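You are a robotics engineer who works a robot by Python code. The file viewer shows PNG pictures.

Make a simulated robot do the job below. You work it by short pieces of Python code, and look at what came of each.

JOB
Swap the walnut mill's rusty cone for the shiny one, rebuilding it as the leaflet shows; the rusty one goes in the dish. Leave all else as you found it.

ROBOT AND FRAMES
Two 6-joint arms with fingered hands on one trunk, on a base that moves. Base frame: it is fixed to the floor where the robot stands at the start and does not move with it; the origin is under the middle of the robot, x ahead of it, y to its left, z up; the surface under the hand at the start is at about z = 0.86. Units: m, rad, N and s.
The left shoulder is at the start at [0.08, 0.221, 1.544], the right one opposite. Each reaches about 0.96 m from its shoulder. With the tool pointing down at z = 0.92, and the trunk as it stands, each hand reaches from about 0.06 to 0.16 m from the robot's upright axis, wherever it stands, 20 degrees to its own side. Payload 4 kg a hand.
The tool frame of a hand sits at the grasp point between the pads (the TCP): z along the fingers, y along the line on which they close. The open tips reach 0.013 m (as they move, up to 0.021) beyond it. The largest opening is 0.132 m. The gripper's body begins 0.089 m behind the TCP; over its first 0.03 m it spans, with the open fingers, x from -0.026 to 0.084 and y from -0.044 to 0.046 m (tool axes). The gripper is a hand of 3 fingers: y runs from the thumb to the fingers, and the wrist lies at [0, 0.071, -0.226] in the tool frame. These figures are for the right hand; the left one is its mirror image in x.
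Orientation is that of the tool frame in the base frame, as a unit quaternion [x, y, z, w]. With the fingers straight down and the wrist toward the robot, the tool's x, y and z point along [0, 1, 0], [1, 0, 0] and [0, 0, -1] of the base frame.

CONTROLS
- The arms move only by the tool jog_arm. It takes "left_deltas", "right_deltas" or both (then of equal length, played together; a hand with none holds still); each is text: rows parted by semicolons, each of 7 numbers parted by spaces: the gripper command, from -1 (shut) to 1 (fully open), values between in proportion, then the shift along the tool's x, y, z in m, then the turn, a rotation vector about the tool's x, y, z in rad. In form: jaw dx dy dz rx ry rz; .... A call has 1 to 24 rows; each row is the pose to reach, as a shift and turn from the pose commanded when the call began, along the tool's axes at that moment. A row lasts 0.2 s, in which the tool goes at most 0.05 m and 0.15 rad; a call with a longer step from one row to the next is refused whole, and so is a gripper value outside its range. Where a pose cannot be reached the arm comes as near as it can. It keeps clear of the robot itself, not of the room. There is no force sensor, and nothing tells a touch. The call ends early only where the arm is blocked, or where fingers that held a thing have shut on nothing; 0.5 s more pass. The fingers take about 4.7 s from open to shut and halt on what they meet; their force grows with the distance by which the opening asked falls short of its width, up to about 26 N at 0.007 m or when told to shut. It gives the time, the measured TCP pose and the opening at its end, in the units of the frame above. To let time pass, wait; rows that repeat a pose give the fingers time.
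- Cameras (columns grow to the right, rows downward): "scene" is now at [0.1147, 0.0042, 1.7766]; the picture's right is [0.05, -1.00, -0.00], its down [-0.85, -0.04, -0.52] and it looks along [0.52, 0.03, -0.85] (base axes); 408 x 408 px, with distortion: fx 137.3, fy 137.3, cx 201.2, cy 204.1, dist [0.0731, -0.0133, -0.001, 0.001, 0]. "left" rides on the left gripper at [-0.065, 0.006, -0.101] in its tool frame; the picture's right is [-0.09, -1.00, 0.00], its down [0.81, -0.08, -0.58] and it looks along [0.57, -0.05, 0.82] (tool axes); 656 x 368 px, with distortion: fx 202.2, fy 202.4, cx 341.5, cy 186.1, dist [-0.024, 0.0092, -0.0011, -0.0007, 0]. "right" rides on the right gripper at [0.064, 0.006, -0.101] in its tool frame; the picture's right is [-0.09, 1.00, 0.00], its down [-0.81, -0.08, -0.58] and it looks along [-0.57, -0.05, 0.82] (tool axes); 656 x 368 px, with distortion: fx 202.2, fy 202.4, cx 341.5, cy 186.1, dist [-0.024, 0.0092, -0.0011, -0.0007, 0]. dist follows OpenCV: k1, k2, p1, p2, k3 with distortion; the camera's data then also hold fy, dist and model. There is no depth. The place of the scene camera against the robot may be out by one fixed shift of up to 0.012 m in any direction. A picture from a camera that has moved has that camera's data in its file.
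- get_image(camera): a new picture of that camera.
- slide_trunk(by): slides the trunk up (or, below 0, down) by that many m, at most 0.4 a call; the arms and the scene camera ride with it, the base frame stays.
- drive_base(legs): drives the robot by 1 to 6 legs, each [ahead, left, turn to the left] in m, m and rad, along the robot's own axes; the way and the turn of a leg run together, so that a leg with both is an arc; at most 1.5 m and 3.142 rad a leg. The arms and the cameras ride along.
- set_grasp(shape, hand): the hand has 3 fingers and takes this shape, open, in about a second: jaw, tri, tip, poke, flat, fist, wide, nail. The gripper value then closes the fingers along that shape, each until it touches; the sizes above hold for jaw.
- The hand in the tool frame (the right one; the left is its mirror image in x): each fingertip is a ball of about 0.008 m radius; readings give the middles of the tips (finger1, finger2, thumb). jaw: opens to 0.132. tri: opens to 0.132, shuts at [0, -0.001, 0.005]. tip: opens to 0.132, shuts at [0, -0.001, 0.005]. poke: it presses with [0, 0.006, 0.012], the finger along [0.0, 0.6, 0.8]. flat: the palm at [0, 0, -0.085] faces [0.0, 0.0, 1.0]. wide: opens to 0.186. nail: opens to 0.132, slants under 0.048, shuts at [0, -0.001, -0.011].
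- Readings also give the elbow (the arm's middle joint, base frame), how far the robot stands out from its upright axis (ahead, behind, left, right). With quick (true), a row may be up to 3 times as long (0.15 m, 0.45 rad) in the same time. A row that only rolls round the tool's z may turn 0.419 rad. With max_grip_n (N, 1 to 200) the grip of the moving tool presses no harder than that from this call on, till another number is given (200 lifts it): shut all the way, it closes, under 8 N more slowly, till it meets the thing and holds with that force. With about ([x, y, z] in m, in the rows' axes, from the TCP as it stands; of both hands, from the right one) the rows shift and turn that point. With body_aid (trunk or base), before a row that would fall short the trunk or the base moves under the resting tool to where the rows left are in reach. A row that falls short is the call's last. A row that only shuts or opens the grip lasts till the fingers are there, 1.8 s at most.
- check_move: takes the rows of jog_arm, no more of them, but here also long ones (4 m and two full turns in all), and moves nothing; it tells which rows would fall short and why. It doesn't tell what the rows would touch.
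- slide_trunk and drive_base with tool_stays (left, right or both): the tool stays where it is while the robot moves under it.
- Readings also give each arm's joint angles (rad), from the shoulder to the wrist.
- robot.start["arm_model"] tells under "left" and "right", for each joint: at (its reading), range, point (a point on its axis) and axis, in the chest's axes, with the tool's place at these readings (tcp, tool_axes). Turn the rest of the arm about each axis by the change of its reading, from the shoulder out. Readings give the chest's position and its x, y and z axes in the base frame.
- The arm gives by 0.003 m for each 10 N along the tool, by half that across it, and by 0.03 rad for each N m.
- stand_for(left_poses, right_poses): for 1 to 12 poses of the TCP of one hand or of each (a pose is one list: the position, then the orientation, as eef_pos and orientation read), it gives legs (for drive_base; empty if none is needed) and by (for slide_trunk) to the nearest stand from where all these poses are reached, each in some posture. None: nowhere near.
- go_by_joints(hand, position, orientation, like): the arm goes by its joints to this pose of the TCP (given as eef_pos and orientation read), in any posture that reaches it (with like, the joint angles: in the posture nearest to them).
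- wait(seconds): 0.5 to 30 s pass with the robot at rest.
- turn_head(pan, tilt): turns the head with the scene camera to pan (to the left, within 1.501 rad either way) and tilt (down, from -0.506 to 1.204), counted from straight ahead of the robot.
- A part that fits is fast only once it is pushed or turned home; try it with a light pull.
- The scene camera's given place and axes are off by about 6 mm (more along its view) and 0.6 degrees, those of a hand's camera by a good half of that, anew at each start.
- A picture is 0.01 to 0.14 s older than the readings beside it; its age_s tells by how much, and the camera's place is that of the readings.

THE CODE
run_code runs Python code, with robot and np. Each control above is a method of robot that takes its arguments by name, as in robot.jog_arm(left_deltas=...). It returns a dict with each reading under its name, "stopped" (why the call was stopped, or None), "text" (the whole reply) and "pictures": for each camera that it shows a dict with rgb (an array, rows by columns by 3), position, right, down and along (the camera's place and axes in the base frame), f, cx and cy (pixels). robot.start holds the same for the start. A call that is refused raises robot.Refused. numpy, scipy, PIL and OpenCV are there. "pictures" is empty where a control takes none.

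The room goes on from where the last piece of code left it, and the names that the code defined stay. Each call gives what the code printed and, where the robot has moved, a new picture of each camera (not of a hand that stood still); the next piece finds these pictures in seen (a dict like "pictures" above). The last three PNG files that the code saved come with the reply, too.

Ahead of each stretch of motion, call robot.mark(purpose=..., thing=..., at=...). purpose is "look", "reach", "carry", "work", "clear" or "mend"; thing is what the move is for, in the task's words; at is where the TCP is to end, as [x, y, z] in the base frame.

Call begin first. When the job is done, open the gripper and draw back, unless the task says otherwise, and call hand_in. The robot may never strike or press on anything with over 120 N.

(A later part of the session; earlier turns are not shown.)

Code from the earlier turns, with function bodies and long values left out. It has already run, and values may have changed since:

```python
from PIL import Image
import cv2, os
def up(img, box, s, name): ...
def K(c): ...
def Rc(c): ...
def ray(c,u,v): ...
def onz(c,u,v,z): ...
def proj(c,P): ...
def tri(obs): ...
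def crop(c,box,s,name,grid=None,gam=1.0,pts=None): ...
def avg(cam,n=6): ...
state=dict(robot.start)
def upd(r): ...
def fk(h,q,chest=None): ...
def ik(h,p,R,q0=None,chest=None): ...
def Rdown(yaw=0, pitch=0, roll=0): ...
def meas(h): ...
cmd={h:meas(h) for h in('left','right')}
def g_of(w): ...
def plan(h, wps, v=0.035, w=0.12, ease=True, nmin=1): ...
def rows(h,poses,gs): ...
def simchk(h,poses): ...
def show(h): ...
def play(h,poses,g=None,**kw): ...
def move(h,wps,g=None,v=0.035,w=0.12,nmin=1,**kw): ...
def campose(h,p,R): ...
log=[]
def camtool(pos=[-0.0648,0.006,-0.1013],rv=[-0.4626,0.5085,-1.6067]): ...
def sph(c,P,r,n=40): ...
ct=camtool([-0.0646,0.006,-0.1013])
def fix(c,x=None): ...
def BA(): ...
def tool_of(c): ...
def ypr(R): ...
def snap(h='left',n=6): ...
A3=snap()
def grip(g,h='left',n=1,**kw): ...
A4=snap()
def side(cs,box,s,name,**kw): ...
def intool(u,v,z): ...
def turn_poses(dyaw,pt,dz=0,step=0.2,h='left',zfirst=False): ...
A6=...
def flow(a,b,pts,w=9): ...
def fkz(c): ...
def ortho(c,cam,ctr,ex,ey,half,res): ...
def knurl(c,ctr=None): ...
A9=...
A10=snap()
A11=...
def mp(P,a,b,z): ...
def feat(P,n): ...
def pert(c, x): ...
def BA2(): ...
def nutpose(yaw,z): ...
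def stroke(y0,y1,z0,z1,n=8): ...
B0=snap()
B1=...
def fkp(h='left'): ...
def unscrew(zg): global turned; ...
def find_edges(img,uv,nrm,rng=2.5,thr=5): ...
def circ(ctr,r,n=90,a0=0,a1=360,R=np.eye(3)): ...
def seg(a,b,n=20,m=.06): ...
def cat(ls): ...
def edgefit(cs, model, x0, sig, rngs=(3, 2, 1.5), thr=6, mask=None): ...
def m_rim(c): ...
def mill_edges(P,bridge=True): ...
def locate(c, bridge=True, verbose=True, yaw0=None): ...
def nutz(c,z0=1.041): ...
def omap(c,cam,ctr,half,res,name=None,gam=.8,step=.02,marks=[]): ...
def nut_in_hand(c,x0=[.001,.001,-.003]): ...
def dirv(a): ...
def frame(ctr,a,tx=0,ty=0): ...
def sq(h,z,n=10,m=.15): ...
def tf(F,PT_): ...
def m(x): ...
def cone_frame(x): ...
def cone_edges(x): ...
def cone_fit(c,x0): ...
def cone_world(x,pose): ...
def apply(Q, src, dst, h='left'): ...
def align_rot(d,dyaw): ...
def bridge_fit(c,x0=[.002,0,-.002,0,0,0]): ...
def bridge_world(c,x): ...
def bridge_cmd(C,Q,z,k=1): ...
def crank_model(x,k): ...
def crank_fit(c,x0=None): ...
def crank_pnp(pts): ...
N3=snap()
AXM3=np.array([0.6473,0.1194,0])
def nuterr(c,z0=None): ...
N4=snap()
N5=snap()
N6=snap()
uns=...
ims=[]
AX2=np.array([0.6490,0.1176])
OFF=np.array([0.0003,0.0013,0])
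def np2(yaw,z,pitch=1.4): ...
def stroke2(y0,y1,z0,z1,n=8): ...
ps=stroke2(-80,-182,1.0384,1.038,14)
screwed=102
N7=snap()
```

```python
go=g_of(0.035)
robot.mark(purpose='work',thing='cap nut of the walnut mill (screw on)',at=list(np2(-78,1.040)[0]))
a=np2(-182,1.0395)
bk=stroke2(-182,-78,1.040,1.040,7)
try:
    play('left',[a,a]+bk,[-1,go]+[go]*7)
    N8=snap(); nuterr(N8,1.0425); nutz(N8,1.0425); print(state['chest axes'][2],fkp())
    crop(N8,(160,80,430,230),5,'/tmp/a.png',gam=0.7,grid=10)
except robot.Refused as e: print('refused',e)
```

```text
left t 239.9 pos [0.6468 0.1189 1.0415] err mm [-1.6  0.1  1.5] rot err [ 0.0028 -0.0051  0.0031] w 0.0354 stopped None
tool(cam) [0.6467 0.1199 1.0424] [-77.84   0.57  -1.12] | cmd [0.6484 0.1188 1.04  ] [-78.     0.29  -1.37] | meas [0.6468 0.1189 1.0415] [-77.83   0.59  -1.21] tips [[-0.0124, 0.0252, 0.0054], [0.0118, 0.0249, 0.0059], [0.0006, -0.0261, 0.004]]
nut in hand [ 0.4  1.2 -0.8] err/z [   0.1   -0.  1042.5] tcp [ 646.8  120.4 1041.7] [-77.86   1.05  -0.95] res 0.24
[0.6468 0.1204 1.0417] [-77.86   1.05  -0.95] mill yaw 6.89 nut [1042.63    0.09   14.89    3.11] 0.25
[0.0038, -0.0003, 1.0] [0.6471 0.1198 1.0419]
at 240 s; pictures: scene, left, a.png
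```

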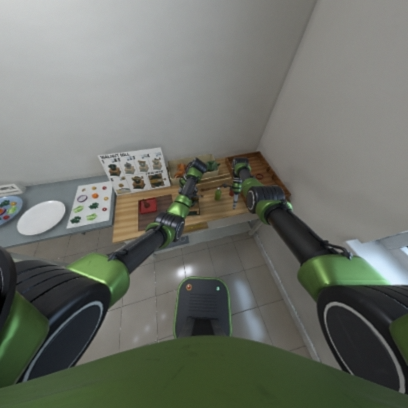

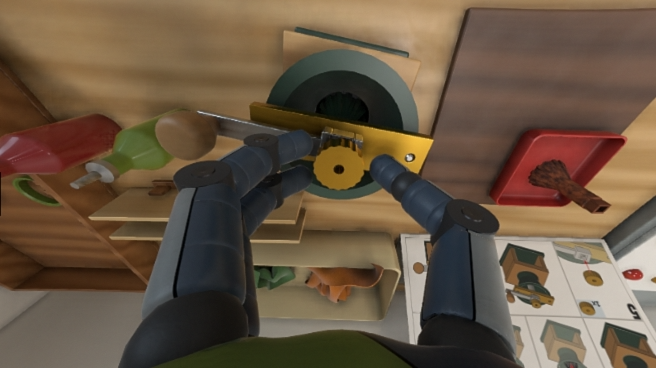

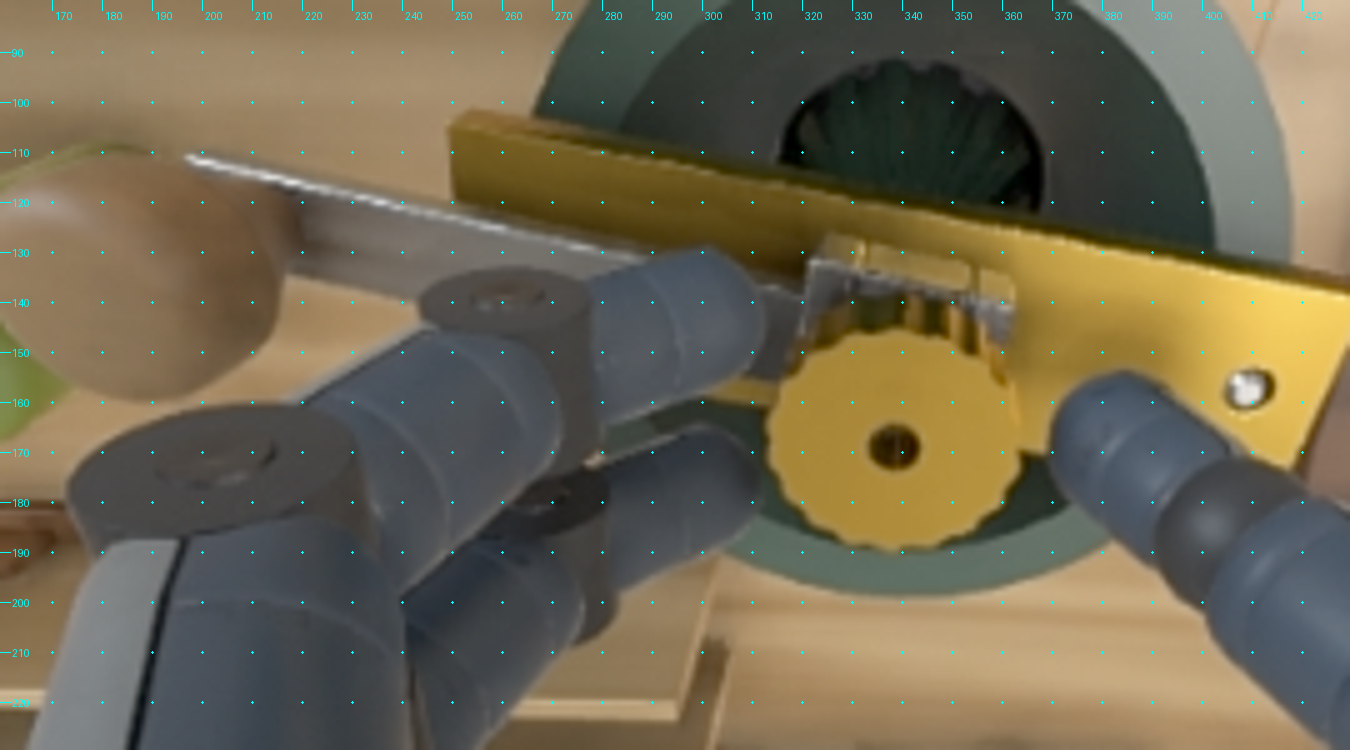

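```python
hist=[(screwed,1.04263)]; SP=[N8]
def screw(nz,force=12,back=True):
    global screwed
    robot.mark(purpose='work',thing='cap nut of the walnut mill (screw on)',at=list(np2(-182,nz-.0035)[0]))
    z0=cmd['left'][0][2]
    ps=stroke2(-78,-182,z0-.0005,z0-.0009,8)
    r=play('left',[cmd['left']]+ps,[-1]*9,max_grip_n=force); screwed+=104
    print('  end of stroke',state['chest axes'][2],fkp())
    if r['stopped'] or not back: return None
    zb=max(nz-.0003-.0024,1.0385)
    play('left',[cmd['left']]+stroke2(-182,-78,zb,zb,7),[go]*8)
    c=snap(); SP.append(c); z=nutz(c,nz-.0003); hist.append((screwed,round(z,5))); return z
z=1.04263
for i in range(2):
    z=screw(z)
    if z is None: break
print(hist)
side(SP[-3:],(300,120,380,200),6,'/tmp/a.png',gam=0.6)
```

```text
left t 243.2 pos [0.6494 0.1175 1.0407] err mm [-0.9 -0.4  1.6] rot err [-0.0047 -0.0031  0.0038] w 0.0221 stopped None
  end of stroke [0.0037, -0.0002, 1.0] [0.6489 0.118  1.0404]
left t 246.2 pos [0.6474 0.1191 1.0433] err mm [-1.   0.3  3.4] rot err [-0.0013 -0.0036  0.0031] w 0.0352 stopped None
tool(cam) [0.6473 0.1196 1.0424] [-77.89   0.44  -1.43] | cmd [0.6484 0.1188 1.0399] [-78.     0.29  -1.37] | meas [0.6474 0.1191 1.0433] [-77.83   0.5   -1.45] tips [[-0.0123, 0.0251, 0.0051], [0.0124, 0.0248, 0.0048], [0.0004, -0.0259, 0.0035]]
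[0.6469 0.1212 1.0427] [-77.91   1.    -1.42] mill yaw 6.90 nut [1042.39   -0.01   14.84    3.12] 0.24
left t 249.5 pos [0.6486 0.1182 1.0408] err mm [-1.7  0.3  1.8] rot err [ 0.0009 -0.0032  0.001 ] w 0.023 stopped None
  end of stroke [0.0033, -0.0004, 1.0] [0.6491 0.1184 1.0417]
left t 252.6 pos [0.6464 0.1191 1.0416] err mm [-2.   0.3  1.9] rot err [-0.0013 -0.0036 -0.0031] w 0.0355 stopped None
tool(cam) [0.6475 0.1201 1.0419] [-78.22   0.59  -1.5 ] | cmd [0.6484 0.1188 1.0397] [-78.     0.29  -1.37] | meas [0.6464 0.1191 1.0416] [-78.18   0.5   -1.45] tips [[-0.0114, 0.0251, 0.0053], [0.012, 0.0265, 0.0045], [-0.0002, -0.0268, 0.0035]]
[0.647  0.1207 1.0415] [-78.24   1.16  -1.52] mill yaw 6.81 nut [1042.06   -0.08   14.91    3.13] 0.22
[(102, 1.04263), (206, np.float64(1.04239)), (310, np.float64(1.04206))]
at 253 s; pictures: scene, a.png
```

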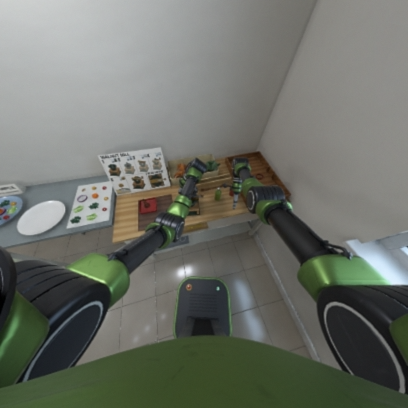

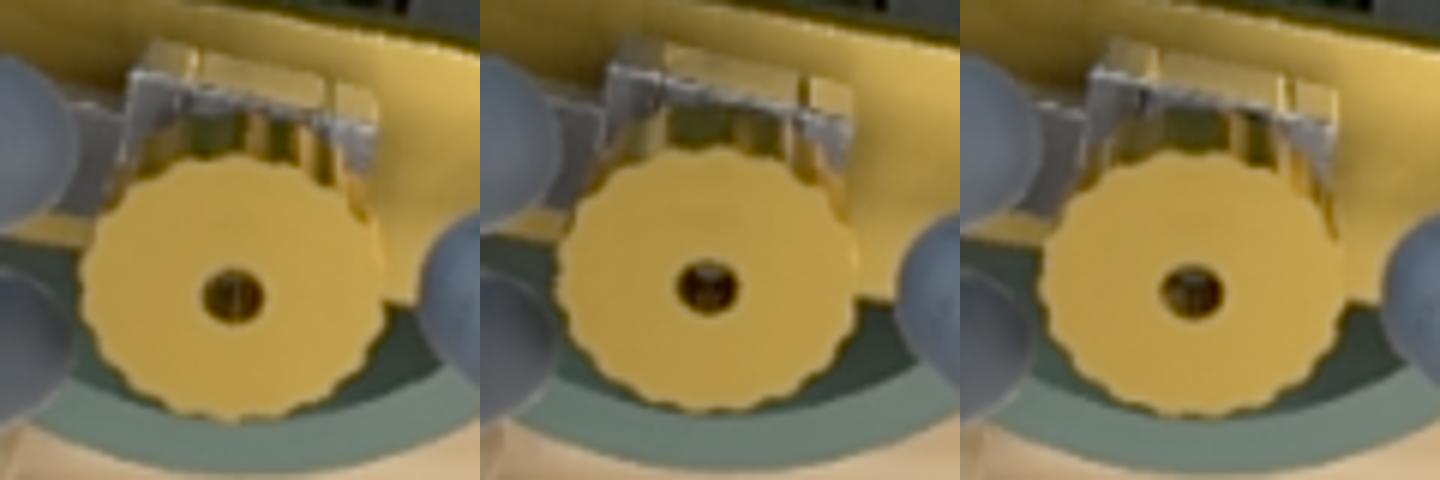

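```python
for i in range(5):
    zp=z; z=screw(z)
    if z is None or abs((zp-z)-0.00029)>0.0003: print('check'); break
print(hist)
side(SP[-3:],(300,120,380,200),6,'/tmp/a.png',gam=0.6)
crop(SP[-1],(100,0,500,260),3,'/tmp/b.png',gam=0.8)
```

```text
left t 255.9 pos [0.6498 0.1184 1.0413] err mm [-0.5  0.5  2.5] rot err [-0.0062 -0.0017 -0.0032] w 0.023 stopped None
  end of stroke [0.0032, -0.0003, 1.0] [0.6495 0.1182 1.0412]
left t 258.8 pos [0.6478 0.1189 1.0418] err mm [-0.6  0.1  2.4] rot err [ 0.0026 -0.0032  0.0031] w 0.0352 stopped None
tool(cam) [0.6467 0.121  1.0425] [-77.83   0.54  -1.13] | cmd [0.6484 0.1188 1.0394] [-78.     0.29  -1.37] | meas [0.6478 0.1189 1.0418] [-77.83   0.48  -1.22] tips [[-0.0117, 0.0263, 0.0051], [0.0131, 0.0248, 0.0054], [0.0007, -0.0258, 0.0042]]
[0.6473 0.1205 1.0421] [-77.84   0.95  -1.11] mill yaw 6.82 nut [1041.73   -0.06   14.88    3.11] 0.25
left t 262.0 pos [0.6499 0.1185 1.0419] err mm [-0.4  0.6  3.4] rot err [ 0.0024 -0.0018  0.0038] w 0.0214 stopped None
  end of stroke [0.0032, -0.0002, 1.0] [0.6487 0.1177 1.041 ]
left t 265.1 pos [0.6478 0.1189 1.0405] err mm [-0.6  0.1  1.5] rot err [ 0.0066 -0.0028 -0.0011] w 0.0343 stopped None
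tool(cam) [0.6469 0.1192 1.0423] [-78.08   0.48  -1.14] | cmd [0.6484 0.1188 1.039 ] [-78.     0.29  -1.37] | meas [0.6478 0.1189 1.0405] [-78.07   0.45  -0.99] tips [[-0.0121, 0.0262, 0.0061], [0.0121, 0.0246, 0.005], [-0.0001, -0.026, 0.0031]]
[0.6472 0.1205 1.0408] [-78.09   1.    -1.15] mill yaw 6.92 nut [1041.49   -0.11   14.9     3.15] 0.25
left t 268.4 pos [0.6492 0.1162 1.0407] err mm [-1.1 -1.7  2.6] rot err [ 0.0038 -0.0005 -0.0019] w 0.0228 stopped None
  end of stroke [0.0035, -0.0005, 1.0] [0.6491 0.1182 1.0402]
left t 271.3 pos [0.6481 0.1203 1.0406] err mm [-0.3  1.5  1.8] rot err [-0.0053 -0.004  -0.0009] w 0.0348 stopped None
tool(cam) [0.6488 0.1209 1.0395] [-78.14   0.52  -1.67] | cmd [0.6484 0.1188 1.0388] [-78.     0.29  -1.37] | meas [0.6481 0.1203 1.0406] [-78.06   0.52  -1.67] tips [[-0.0121, 0.0258, 0.0061], [0.0117, 0.0256, 0.0051], [0.0005, -0.026, 0.0039]]
[0.6477 0.1214 1.0404] [-78.16   1.05  -1.7 ] mill yaw 6.87 nut [1041.25   -0.12   14.9     3.11] 0.26
left t 274.6 pos [0.65   0.1164 1.04  ] err mm [-0.3 -1.5  2.1] rot err [-0.0047 -0.0031 -0.0018] w 0.022 stopped None
  end of stroke [0.0034, -0.0006, 1.0] [0.6483 0.1175 1.0394]
left t 277.6 pos [0.6463 0.1197 1.0407] err mm [-2.1  0.9  2.1] rot err [-0.0033 -0.0038  0.0031] w 0.0342 stopped None
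tool(cam) [0.6472 0.1202 1.0404] [-77.84   0.41  -1.49] | cmd [0.6484 0.1188 1.0386] [-78.     0.29  -1.37] | meas [0.6463 0.1197 1.0407] [-77.83   0.51  -1.56] tips [[-0.0118, 0.025, 0.0063], [0.0115, 0.0245, 0.0049], [0.0, -0.0262, 0.0043]]
[0.6472 0.1205 1.0406] [-77.86   0.97  -1.51] mill yaw 7.11 nut [1041.03   -0.05   14.88    3.17] 0.24
left t 280.9 pos [0.6494 0.1176 1.04  ] err mm [-0.9 -0.3  2.3] rot err [-0.0033 -0.0017  0.001 ] w 0.0208 stopped None
  end of stroke [0.0035, -0.0004, 1.0] [0.6485 0.1189 1.0393]
left t 283.9 pos [0.6467 0.119  1.0397] err mm [-1.7  0.2  1.2] rot err [ 0.0004 -0.0014  0.0011] w 0.0352 stopped None
tool(cam) [0.6476 0.1205 1.0401] [-77.96   0.4   -1.41] | cmd [0.6484 0.1188 1.0385] [-78.     0.29  -1.37] | meas [0.6467 0.119  1.0397] [-77.94   0.37  -1.34] tips [[-0.0126, 0.0248, 0.005], [0.0113, 0.0245, 0.0046], [0.0002, -0.0273, 0.0044]]
[0.6475 0.1208 1.0402] [-77.97   0.95  -1.39] mill yaw 7.04 nut [1040.67   -0.01   14.9     3.13] 0.24
[(102, 1.04263), (206, np.float64(1.04239)), (310, np.float64(1.04206)), (414, np.float64(1.04173)), (518, np.float64(1.04149)), (622, np.float64(1.04125)), (726, np.float64(1.04103)), (830, np.float64(1.04067))]
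at 284 s; pictures: scene, a.png, b.png
```

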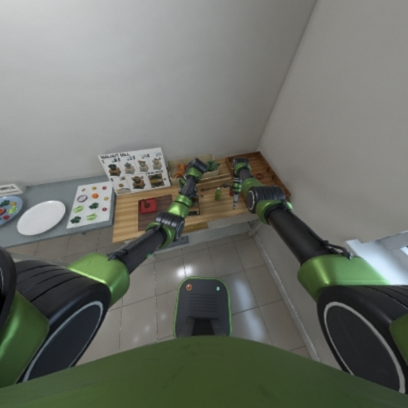

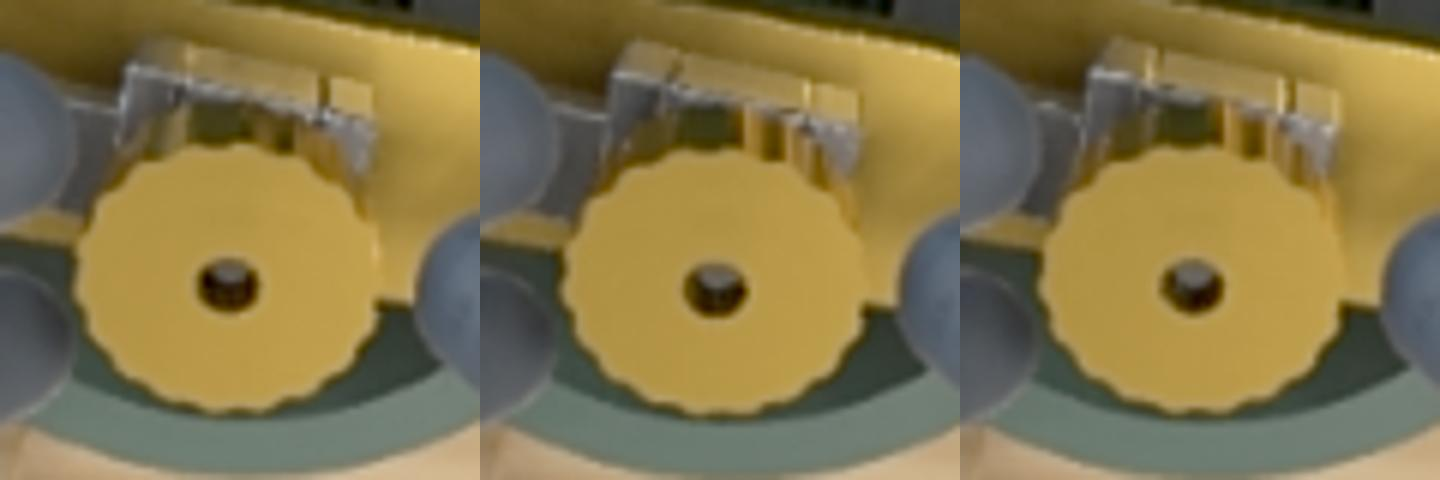

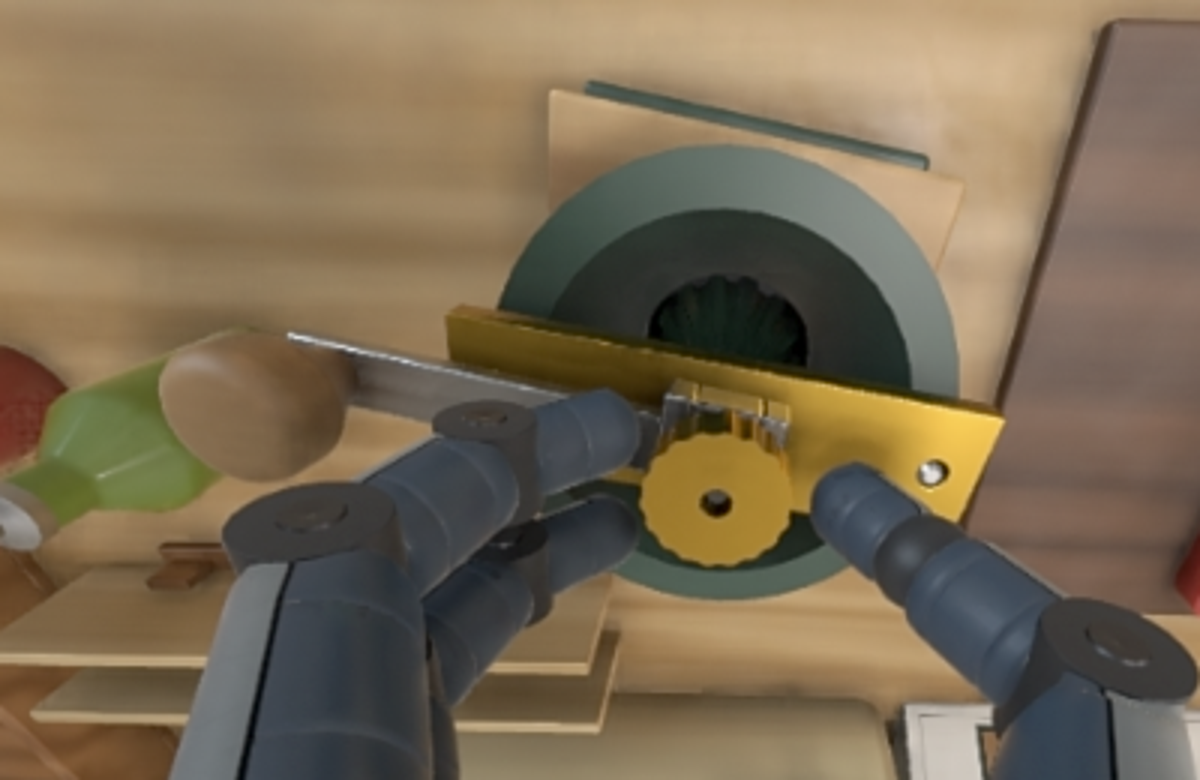

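```python
def knurl2(c,z,verbose=True):
    cam,yw=locate(c,verbose=False)
    p,R=c['loc']; camt=fix(ct)
    x0=list(R.T@(AXM3+np.array([0,0,z])-p))
    m=lambda x:[(camt,*cat([circ(x[:3],.01484,144),circ(x[:3],.00315,30)]))]
    x,sd,res,uv=edgefit([c],m,x0,[.003]*3,(4,3,2,2)); ctr=p+R@x
    t=np.radians(np.arange(0,360,1.)); rr=np.arange(.0125,.017,.0001)
    P=ctr+rr[:,None,None]*np.stack([np.cos(t),np.sin(t),0*t],1)[None]
    uv=proj(cam,P.reshape(-1,3)).astype(np.float32).reshape(len(rr),len(t),2)
    im=cv2.remap(c['rgb'].astype(np.float32),uv[...,0],uv[...,1],cv2.INTER_CUBIC)
    ref=im[:4].mean(0); out=im[-8:].mean(0); d=out-ref; con=np.linalg.norm(d,axis=1)
    s=np.clip(((im-ref)*d).sum(2)/np.maximum(con,1)**2,0,1); rad=rr[0]+.0001*(1-s).sum(0)
    ok=(con>25)&(np.linalg.norm(ref-np.median(ref,0),axis=1)<25)&(abs(rad-.0148)<.001)
    A=np.c_[np.ones_like(t),np.cos(t),np.sin(t),np.cos(2*t),np.sin(2*t),np.cos(18*t),np.sin(18*t)]
    k=np.linalg.lstsq(A[ok],rad[ok],rcond=None)[0]; ph=np.degrees(np.arctan2(k[6],k[5]))/18
    yaw=ypr(R)[0]; w=lambda a:(a+10)%20-10
    if verbose: print('knurl amp %.2f mm, n %d | vs mill %.1f | vs hand %.1f | mill yaw %.2f | hand yaw %.1f'%(np.hypot(k[5],k[6])*1e3,ok.sum(),w(ph-np.degrees(yw)),w(ph-yaw),np.degrees(yw),yaw))
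    return w(ph-np.degrees(yw)),w(ph-yaw),np.degrees(yw)
z=screw(z); print(hist[-3:])
for nm,c,zz in [('A3',A3,1.04),('A4',A4,1.04),('A6',A6,1.04),('A9',A9,1.04),('A11',A11,1.04),('B0',B0,1.04),('B1',B1,1.0404),('N6',N6,1.043),('N7',N7,1.0427)]: print(nm,end=' '); knurl2(c,zz)
for c,h in zip(SP,hist): print(h[0],end=' '); knurl2(c,h[1])
for c in (A3,A4,A6,A9,A10,A11,B0): nutz(c,1.04)
```

```text
left t 287.2 pos [0.6488 0.1166 1.0405] err mm [-1.5 -1.3  2.9] rot err [-0.0033  0.0011 -0.0033] w 0.0218 stopped None
  end of stroke [0.0037, -0.0004, 1.0] [0.6488 0.1173 1.0395]
left t 290.2 pos [0.6476 0.1183 1.0397] err mm [-0.8 -0.5  1.2] rot err [-0.0035 -0.0018  0.0011] w 0.0357 stopped None
tool(cam) [0.6462 0.1193 1.0404] [-78.02   0.19  -1.54] | cmd [0.6484 0.1188 1.0385] [-78.     0.29  -1.37] | meas [0.6476 0.1183 1.0397] [-77.94   0.4   -1.57] tips [[-0.0126, 0.0258, 0.0053], [0.0119, 0.0258, 0.0055], [0.0, -0.0256, 0.0043]]
[0.6464 0.1205 1.0403] [-78.03   0.75  -1.47] mill yaw 6.96 nut [1040.44    0.04   14.84    3.16] 0.24
[(726, np.float64(1.04103)), (830, np.float64(1.04067)), (934, np.float64(1.04044))]
A3 knurl amp 0.25 mm, n 300 | vs mill -7.5 | vs hand -7.2 | mill yaw 5.94 | hand yaw -174.3
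A4 knurl amp 0.26 mm, n 337 | vs mill -7.8 | vs hand -7.3 | mill yaw 6.14 | hand yaw -174.4
A6 knurl amp 0.28 mm, n 333 | vs mill -5.5 | vs hand 9.9 | mill yaw 6.02 | hand yaw -129.3
A9 knurl amp 0.26 mm, n 360 | vs mill 5.1 | vs hand -9.7 | mill yaw 6.07 | hand yaw -79.2
A11 knurl amp 0.24 mm, n 283 | vs mill 5.5 | vs hand -6.4 | mill yaw 6.92 | hand yaw 178.8
B0 knurl amp 0.21 mm, n 284 | vs mill 5.6 | vs hand -5.3 | mill yaw 6.94 | hand yaw 177.8
B1 knurl amp 0.24 mm, n 335 | vs mill 9.4 | vs hand -5.4 | mill yaw 6.96 | hand yaw -78.2
N6 knurl amp 0.27 mm, n 334 | vs mill 9.4 | vs hand -3.7 | mill yaw 6.80 | hand yaw -80.1
N7 knurl amp 0.22 mm, n 342 | vs mill 8.4 | vs hand -2.7 | mill yaw 6.91 | hand yaw 178.1
102 knurl amp 0.31 mm, n 325 | vs mill 7.9 | vs hand -7.3 | mill yaw 6.89 | hand yaw -77.9
206 knurl amp 0.30 mm, n 333 | vs mill 4.2 | vs hand 9.0 | mill yaw 6.90 | hand yaw -77.9
310 knurl amp 0.26 mm, n 331 | vs mill -0.7 | vs hand 4.4 | mill yaw 6.81 | hand yaw -78.2
414 knurl amp 0.28 mm, n 337 | vs mill -6.5 | vs hand -1.8 | mill yaw 6.82 | hand yaw -77.8
518 knurl amp 0.29 mm, n 336 | vs mill 7.3 | vs hand -7.7 | mill yaw 6.92 | hand yaw -78.1
622 knurl amp 0.30 mm, n 341 | vs mill 3.5 | vs hand 8.6 | mill yaw 6.87 | hand yaw -78.2
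726 knurl amp 0.28 mm, n 340 | vs mill 2.3 | vs hand 7.3 | mill yaw 7.11 | hand yaw -77.9
830 knurl amp 0.24 mm, n 340 | vs mill 1.6 | vs hand 6.6 | mill yaw 7.04 | hand yaw -78.0
934 knurl amp 0.29 mm, n 332 | vs mill -1.2 | vs hand 3.8 | mill yaw 6.96 | hand yaw -78.0
[0.6483 0.12   1.0364] [-174.32    0.27   -0.39] mill yaw 5.94 nut [1039.64   -0.09   14.99    3.25] 0.25
[0.6485 0.1197 1.0361] [-174.36    0.32   -0.35] mill yaw 6.14 nut [1039.61    0.13   14.82    3.18] 0.24
[0.648  0.1207 1.0365] [-129.34    0.37    0.24] mill yaw 6.02 nut [1040.54    0.04   14.69    3.19] 0.24
[0.6467 0.1207 1.037 ] [-79.2    0.37   0.35] mill yaw 6.07 nut [1040.22   -0.     14.87    3.15] 0.24
[0.6467 0.121  1.0392] [-79.25   1.18   0.29] mill yaw 6.69 nut [1040.13    0.03   14.83    3.16] 0.27
[0.6499 0.1203 1.0334] [178.83   0.77   0.13] mill yaw 6.92 nut [1040.06    0.24   14.88    3.22] 0.27
[0.6481 0.1208 1.0387] [177.84   0.16  -0.33] mill yaw 6.94 nut [1040.26    0.28   14.7     3.18] 0.26
at 290 s; pictures: scene
```

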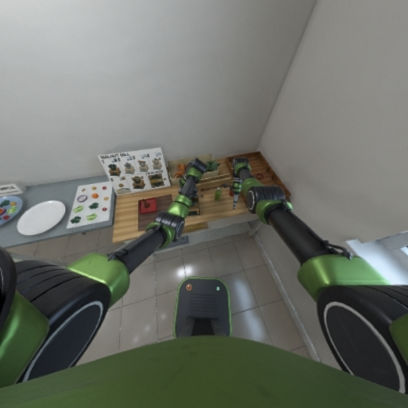

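```python
z=screw(z); print(hist[-3:]); knurl2(SP[-1],z)
side([SP[-2],SP[-1],B1,A9],(318,150,358,190),10,'/tmp/a.png',gam=0.55)
```

```text
left t 293.6 pos [0.6488 0.1166 1.0393] err mm [-1.5 -1.3  1.7] rot err [-0.0047 -0.0003 -0.0018] w 0.0227 stopped None
  end of stroke [0.0036, -0.0003, 1.0] [0.6484 0.118  1.0396]
left t 296.5 pos [0.6474 0.1185 1.0408] err mm [-1.  -0.3  2.3] rot err [-0.0031 -0.0058 -0.0031] w 0.0368 stopped None
tool(cam) [0.6476 0.12   1.0404] [-78.18   0.55  -1.37] | cmd [0.6484 0.1188 1.0385] [-78.     0.29  -1.37] | meas [0.6474 0.1185 1.0408] [-78.18   0.62  -1.55] tips [[-0.0124, 0.0252, 0.0046], [0.0121, 0.0262, 0.0049], [0.0, -0.0273, 0.0039]]
[0.6471 0.1205 1.0406] [-78.19   1.13  -1.33] mill yaw 6.98 nut [1039.98    0.07   14.91    3.15] 0.25
[(830, np.float64(1.04067)), (934, np.float64(1.04044)), (1038, np.float64(1.03998))]
knurl amp 0.29 mm, n 326 | vs mill -4.7 | vs hand 0.5 | mill yaw 6.98 | hand yaw -78.2
at 296 s; pictures: scene, a.png
```

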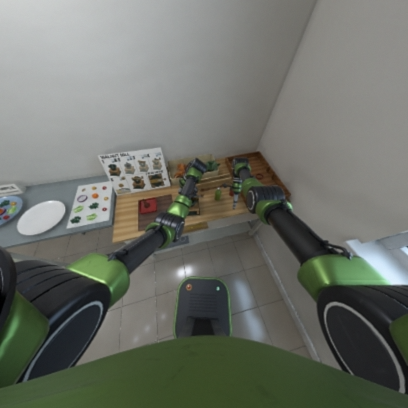

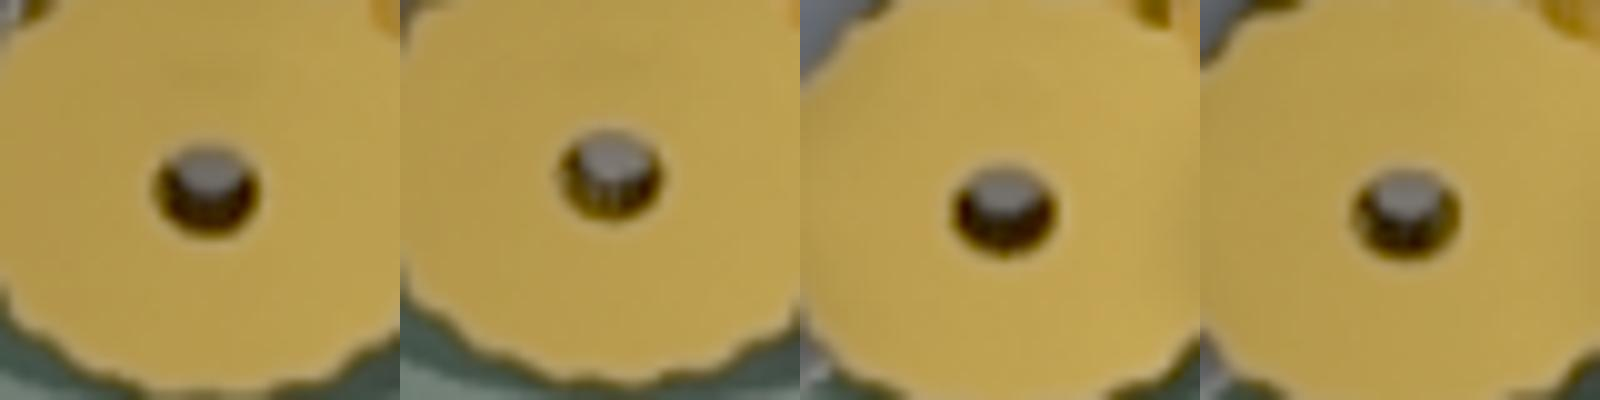

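```python
robot.mark(purpose='work',thing='cap nut of the walnut mill (tighten)',at=list(np2(-182,1.0378)[0]))
y=-78; last=knurl2(SP[-1],1.040,False); T=[]
for i in range(4):
    ps=stroke2(y,y-26,1.038,1.0379,3)
    if i==0: ps=[cmd['left']]+ps
    r=play('left',ps,-1,max_grip_n=12); y-=26; screwed+=26
    c=snap(); T.append(c); k=knurl2(c,1.040); nutz(c,1.040)
    slip=(k[1]-last[1]+10)%20-10; print('   screwed',screwed,'slip in hand %.1f'%slip,'mill turn %.2f'%(k[2]-last[2]))
    if r['stopped'] or abs(slip)>4 or abs(k[2]-last[2])>1.5: break
    last=k
side(T,(300,120,380,200),5,'/tmp/a.png',gam=0.6)
```

```text
left t 298.7 pos [0.6479 0.1188 1.0406] err mm [-1.1 -0.1  2.7] rot err [-0.0021 -0.0027  0.0019] w 0.0205 stopped None
tool(cam) [0.6477 0.1198 1.0405] [-104.03   -0.15   -1.5 ] | cmd [0.649  0.1189 1.0379] [-104.     -0.34   -1.36] | meas [0.6479 0.1188 1.0406] [-103.9    -0.18   -1.48] tips [[-0.0115, 0.0177, 0.0047], [0.012, 0.0177, 0.0059], [0.0003, -0.0191, 0.0042]]
knurl amp 0.22 mm, n 248 | vs mill 9.8 | vs hand 0.8 | mill yaw 6.94 | hand yaw -104.0
[0.6474 0.1208 1.0404] [-104.05    0.43   -1.5 ] mill yaw 6.94 nut [1039.91    0.13   14.84    3.16] 0.28
   screwed 1064 slip in hand 0.3 mill turn -0.04
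left t 299.9 pos [0.6493 0.1185 1.04  ] err mm [-0.3 -0.3  2.1] rot err [-0.0043 -0.003   0.0104] w 0.0213 stopped None
tool(cam) [0.6489 0.1192 1.0413] [-129.5    -0.82   -1.28] | cmd [0.6496 0.1188 1.0379] [-130.     -0.9    -1.07] | meas [0.6493 0.1185 1.04  ] [-129.41   -0.72   -1.33] tips [[-0.0118, 0.0191, 0.0058], [0.012, 0.0177, 0.0059], [-0.0003, -0.0204, 0.0038]]
knurl amp 0.15 mm, n 309 | vs mill -7.9 | vs hand 8.5 | mill yaw 6.98 | hand yaw -129.5
[0.6485 0.1199 1.0406] [-129.5    -0.58   -1.28] mill yaw 6.98 nut [1040.57    0.21   14.67    3.15] 0.31
   screwed 1090 slip in hand 7.8 mill turn 0.04
at 300 s; pictures: scene, left, a.png
```

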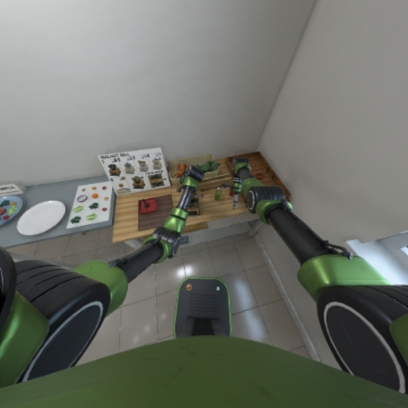

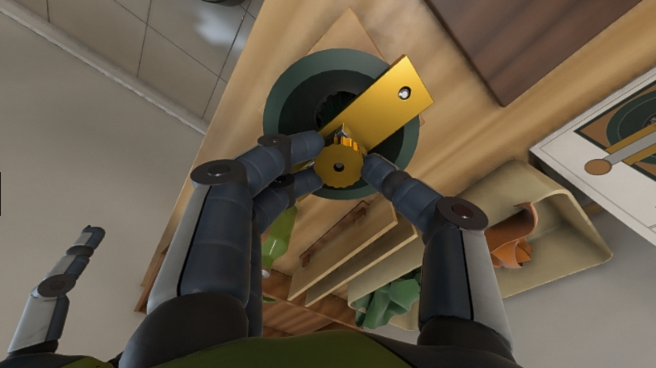

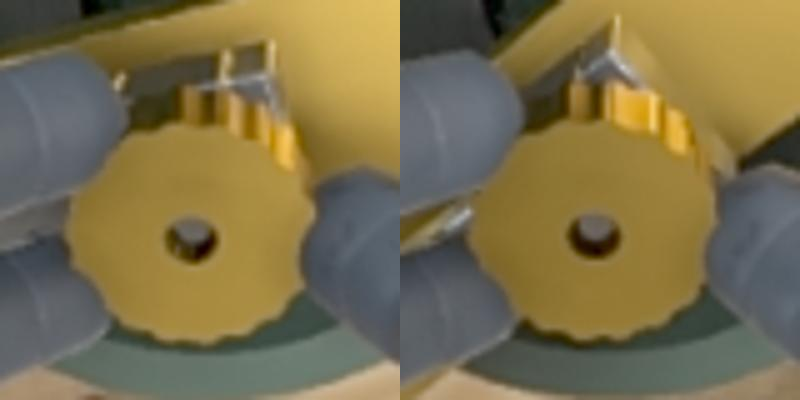

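```python
robot.mark(purpose='work',thing='cap nut of the walnut mill (tighten, light pull)',at=list(np2(-139,1.042)[0]))
play('left',[np2(-135,1.0379),np2(-139,1.0379)],-1)
T1=snap(); knurl2(T1,1.040); nutz(T1,1.04); print(state['chest axes'][2],fkp())
play('left',[np2(-139,1.040),np2(-139,1.042)],-1)
T2=snap(); knurl2(T2,1.040); nutz(T2,1.04); print(state['chest axes'][2],fkp())
side([T1,T2,A6],(300,120,380,200),6,'/tmp/a.png',gam=0.6)
```

```text
left t 300.8 pos [0.6508 0.1195 1.0405] err mm [1.  0.8 2.6] rot err [-0.0051 -0.0022  0.0058] w 0.0213 stopped None
tool(cam) [0.6506 0.1179 1.0415] [-138.65   -1.     -1.18] | cmd [0.6498 0.1187 1.0379] [-139.     -1.06   -0.92] | meas [0.6508 0.1195 1.0405] [-138.67   -0.93   -1.22] tips [[-0.0115, 0.0188, 0.0065], [0.0116, 0.0173, 0.0053], [0.0001, -0.0186, 0.0035]]
knurl amp 0.26 mm, n 313 | vs mill 7.9 | vs hand -6.6 | mill yaw 6.90 | hand yaw -138.7
[0.6492 0.1191 1.0407] [-138.66   -0.94   -1.32] mill yaw 6.90 nut [1040.49    0.     14.7     3.18] 0.25
[0.0041, -0.0009, 1.0] [0.6492 0.1185 1.0404]
left t 301.4 pos [0.6508 0.1196 1.041 ] err mm [ 1.   0.9 -1. ] rot err [-0.0051 -0.0022  0.004 ] w 0.0209 stopped None
tool(cam) [0.6506 0.1181 1.042 ] [-138.72   -1.07   -1.21] | cmd [0.6498 0.1187 1.042 ] [-139.     -1.06   -0.92] | meas [0.6508 0.1196 1.041 ] [-138.78   -0.93   -1.21] tips [[-0.0115, 0.0188, 0.0065], [0.0116, 0.0173, 0.0053], [0.0001, -0.0186, 0.0035]]
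knurl amp 0.24 mm, n 306 | vs mill 8.5 | vs hand -5.9 | mill yaw 6.92 | hand yaw -138.7
[0.6492 0.1191 1.0412] [-138.72   -1.01   -1.34] mill yaw 6.92 nut [1040.56    0.02   14.72    3.18] 0.27
[0.0046, -0.0008, 1.0] [0.6493 0.1186 1.0414]
at 301 s; pictures: scene, left, a.png
```

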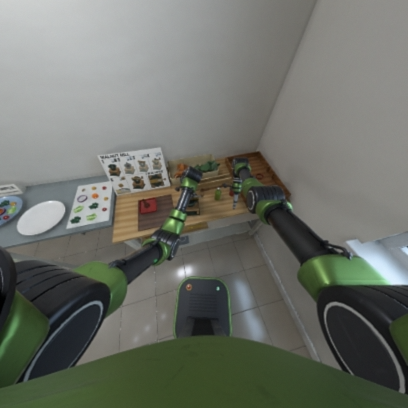

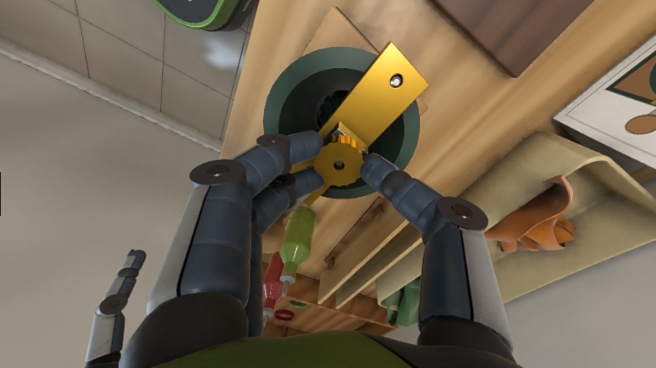

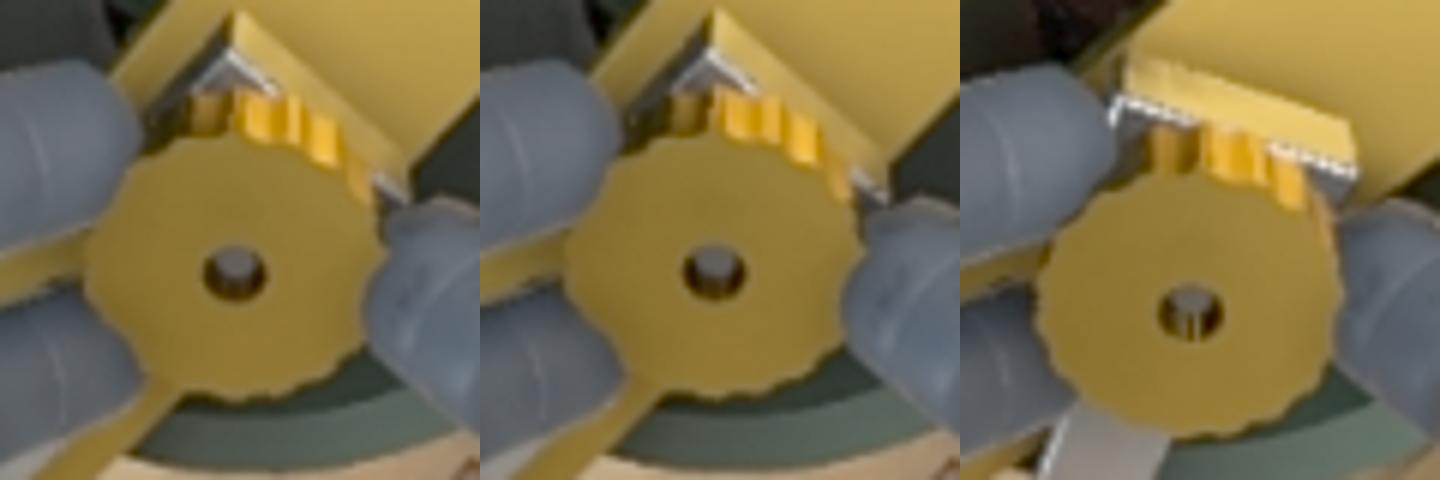

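```python
robot.mark(purpose='work',thing='cap nut of the walnut mill (snug it)',at=list(np2(-147,1.0375)[0]))
play('left',[np2(-139,1.0375),np2(-143,1.0375),np2(-147,1.0375)],-1,max_grip_n=20)
T3=snap(); knurl2(T3,1.040); nutz(T3,1.04); print(state['chest axes'][2],fkp())
side([T2,T3],(300,120,380,200),8,'/tmp/a.png',gam=0.6)
```

```text
left t 302.6 pos [0.6509 0.119  1.0401] err mm [1.  0.4 2.6] rot err [-0.0013 -0.0056  0.0067] w 0.0213 stopped None
tool(cam) [0.6491 0.1181 1.0404] [-146.66   -0.87   -0.89] | cmd [0.6499 0.1186 1.0375] [-147.     -1.17   -0.76] | meas [0.6509 0.119  1.0401] [-146.62   -0.85   -0.85] tips [[-0.012, 0.0184, 0.0054], [0.0122, 0.0165, 0.0039], [0.0005, -0.0202, 0.0023]]
knurl amp 0.31 mm, n 264 | vs mill 8.8 | vs hand 2.2 | mill yaw 6.78 | hand yaw -146.7
[0.6493 0.1184 1.0404] [-146.66   -0.81   -0.91] mill yaw 6.78 nut [1040.85    0.07   14.66    3.16] 0.25
[0.004, -0.0008, 1.0] [0.6491 0.1186 1.0398]
at 303 s; pictures: scene, left, a.png
```

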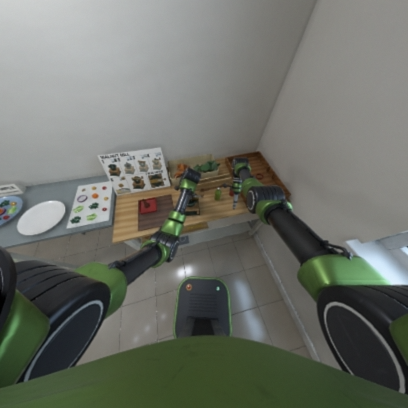

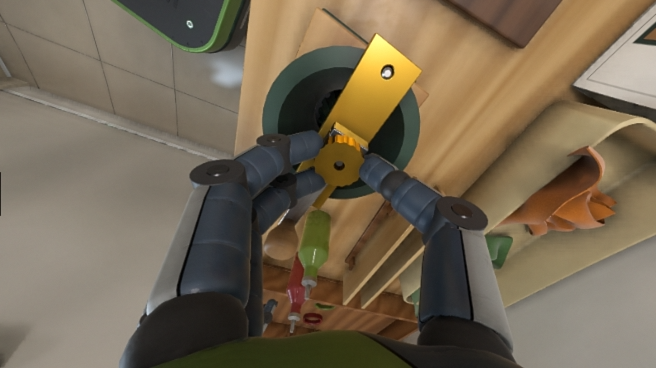

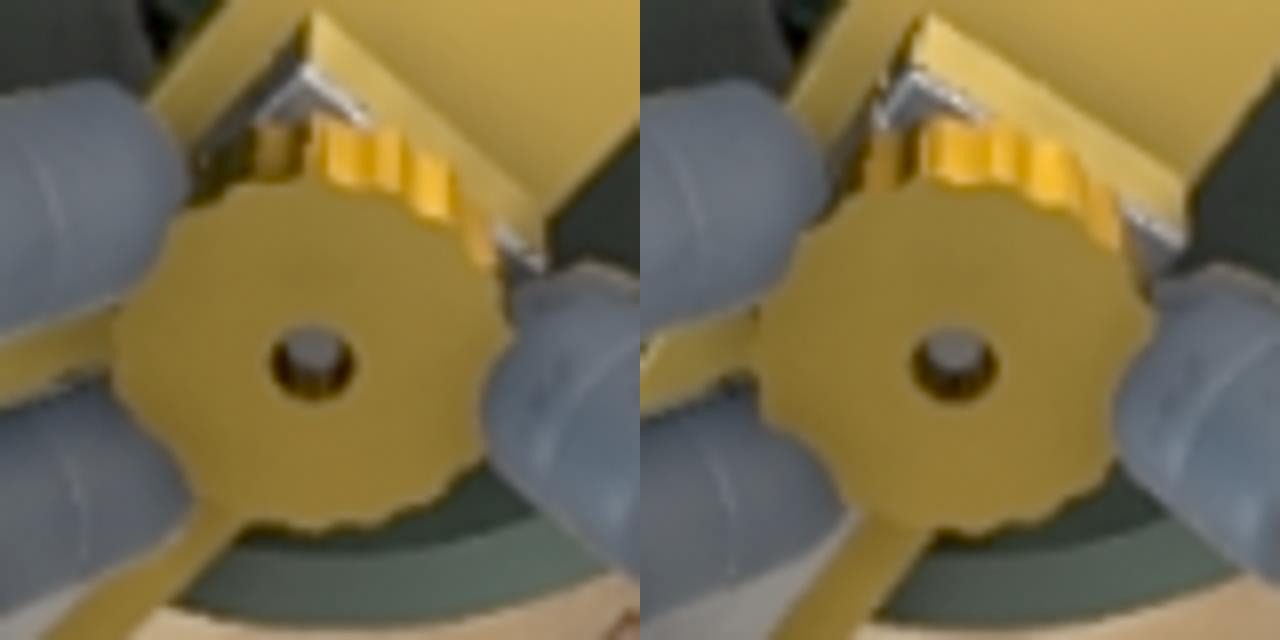

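```python
robot.mark(purpose='clear',thing='walnut mill',at=[0.57,0.24,1.15])
grip(g_of(0.037))
T4=snap(); knurl2(T4,1.040); nutz(T4,1.04); nuterr(T4,1.04)
p,R=cmd['left']
wps=[(p+np.array([-0.001,0,.03]),R),(np.array([0.635,0.14,1.105]),Rdown(-143)),(np.array([0.57,0.24,1.15]),Rdown(-120))]
ps=plan('left',wps,0.022,0.1)
assert simchk('left',ps)
gs=[g_of(0.037) if q[0][2]<1.075 else 1 for q in ps]
play('left',ps,gs,max_grip_n=200)
Z1=snap()
crop(Z1,(0,0,656,368),2.4,'/tmp/a.png',gam=0.85)
side([T4,A3],(250,20,450,290),3.5,'/tmp/b.png',gam=0.8)
S=np.mean([robot.get_image(camera='scene')['pictures']['scene']['rgb'].astype(float) for _ in range(4)],0).astype(np.uint8)
side([robot.start['pictures']['scene']['rgb'],S],(60,130,300,260),3.6,'/tmp/c.png')
```

```text
left t 303.9 pos [0.6482 0.1193 1.0398] err mm [-1.7  0.7  2.3] rot err [-0.0022 -0.003   0.0032] w 0.0373 stopped None
tool(cam) [0.6482 0.1192 1.0399] [-146.89   -1.07   -0.8 ] | cmd [0.6499 0.1186 1.0375] [-147.     -1.17   -0.76] | meas [0.6482 0.1193 1.0398] [-146.82   -1.     -0.89] tips [[-0.0119, 0.0255, 0.0059], [0.0124, 0.0267, 0.0052], [-0.0002, -0.0261, 0.0043]]
knurl amp 0.28 mm, n 303 | vs mill 8.4 | vs hand 2.1 | mill yaw 6.75 | hand yaw -146.9
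[0.6483 0.1211 1.0405] [-146.89   -0.97   -0.85] mill yaw 6.75 nut [1040.87    0.01   14.68    3.18] 0.25
nut in hand [1.5 1.8 0.8] err/z [   0.4   -0.5 1039.7] tcp [ 648.3  121.1 1040.5] [-146.89   -0.97   -0.85] res 0.29
n 11 maxerr 0.0000 qmin [-0.26  0.34  0.    1.4  -0.64 -1.81 -2.36] qmax [-0.09  0.45  0.    1.87 -0.49 -1.37 -2.29]
left t 306.7 pos [0.5688 0.2399 1.1524] err mm [-1.2 -0.1  2.4] rot err [-0.0073 -0.0042 -0.0003] w 0.1315 stopped None
tool(cam) [0.5685 0.2406 1.1524] [-119.95    0.19   -0.34] | cmd [0.57 0.24 1.15] [-120.    0.   -0.] | meas [0.5688 0.2399 1.1524] [-120.02    0.24   -0.42] tips [[-0.0117, 0.0744, 0.005], [0.0119, 0.0741, 0.0048], [0.0005, -0.0765, 0.0041]]
at 307 s; pictures: scene, left, a.png, b.png, c.png
```

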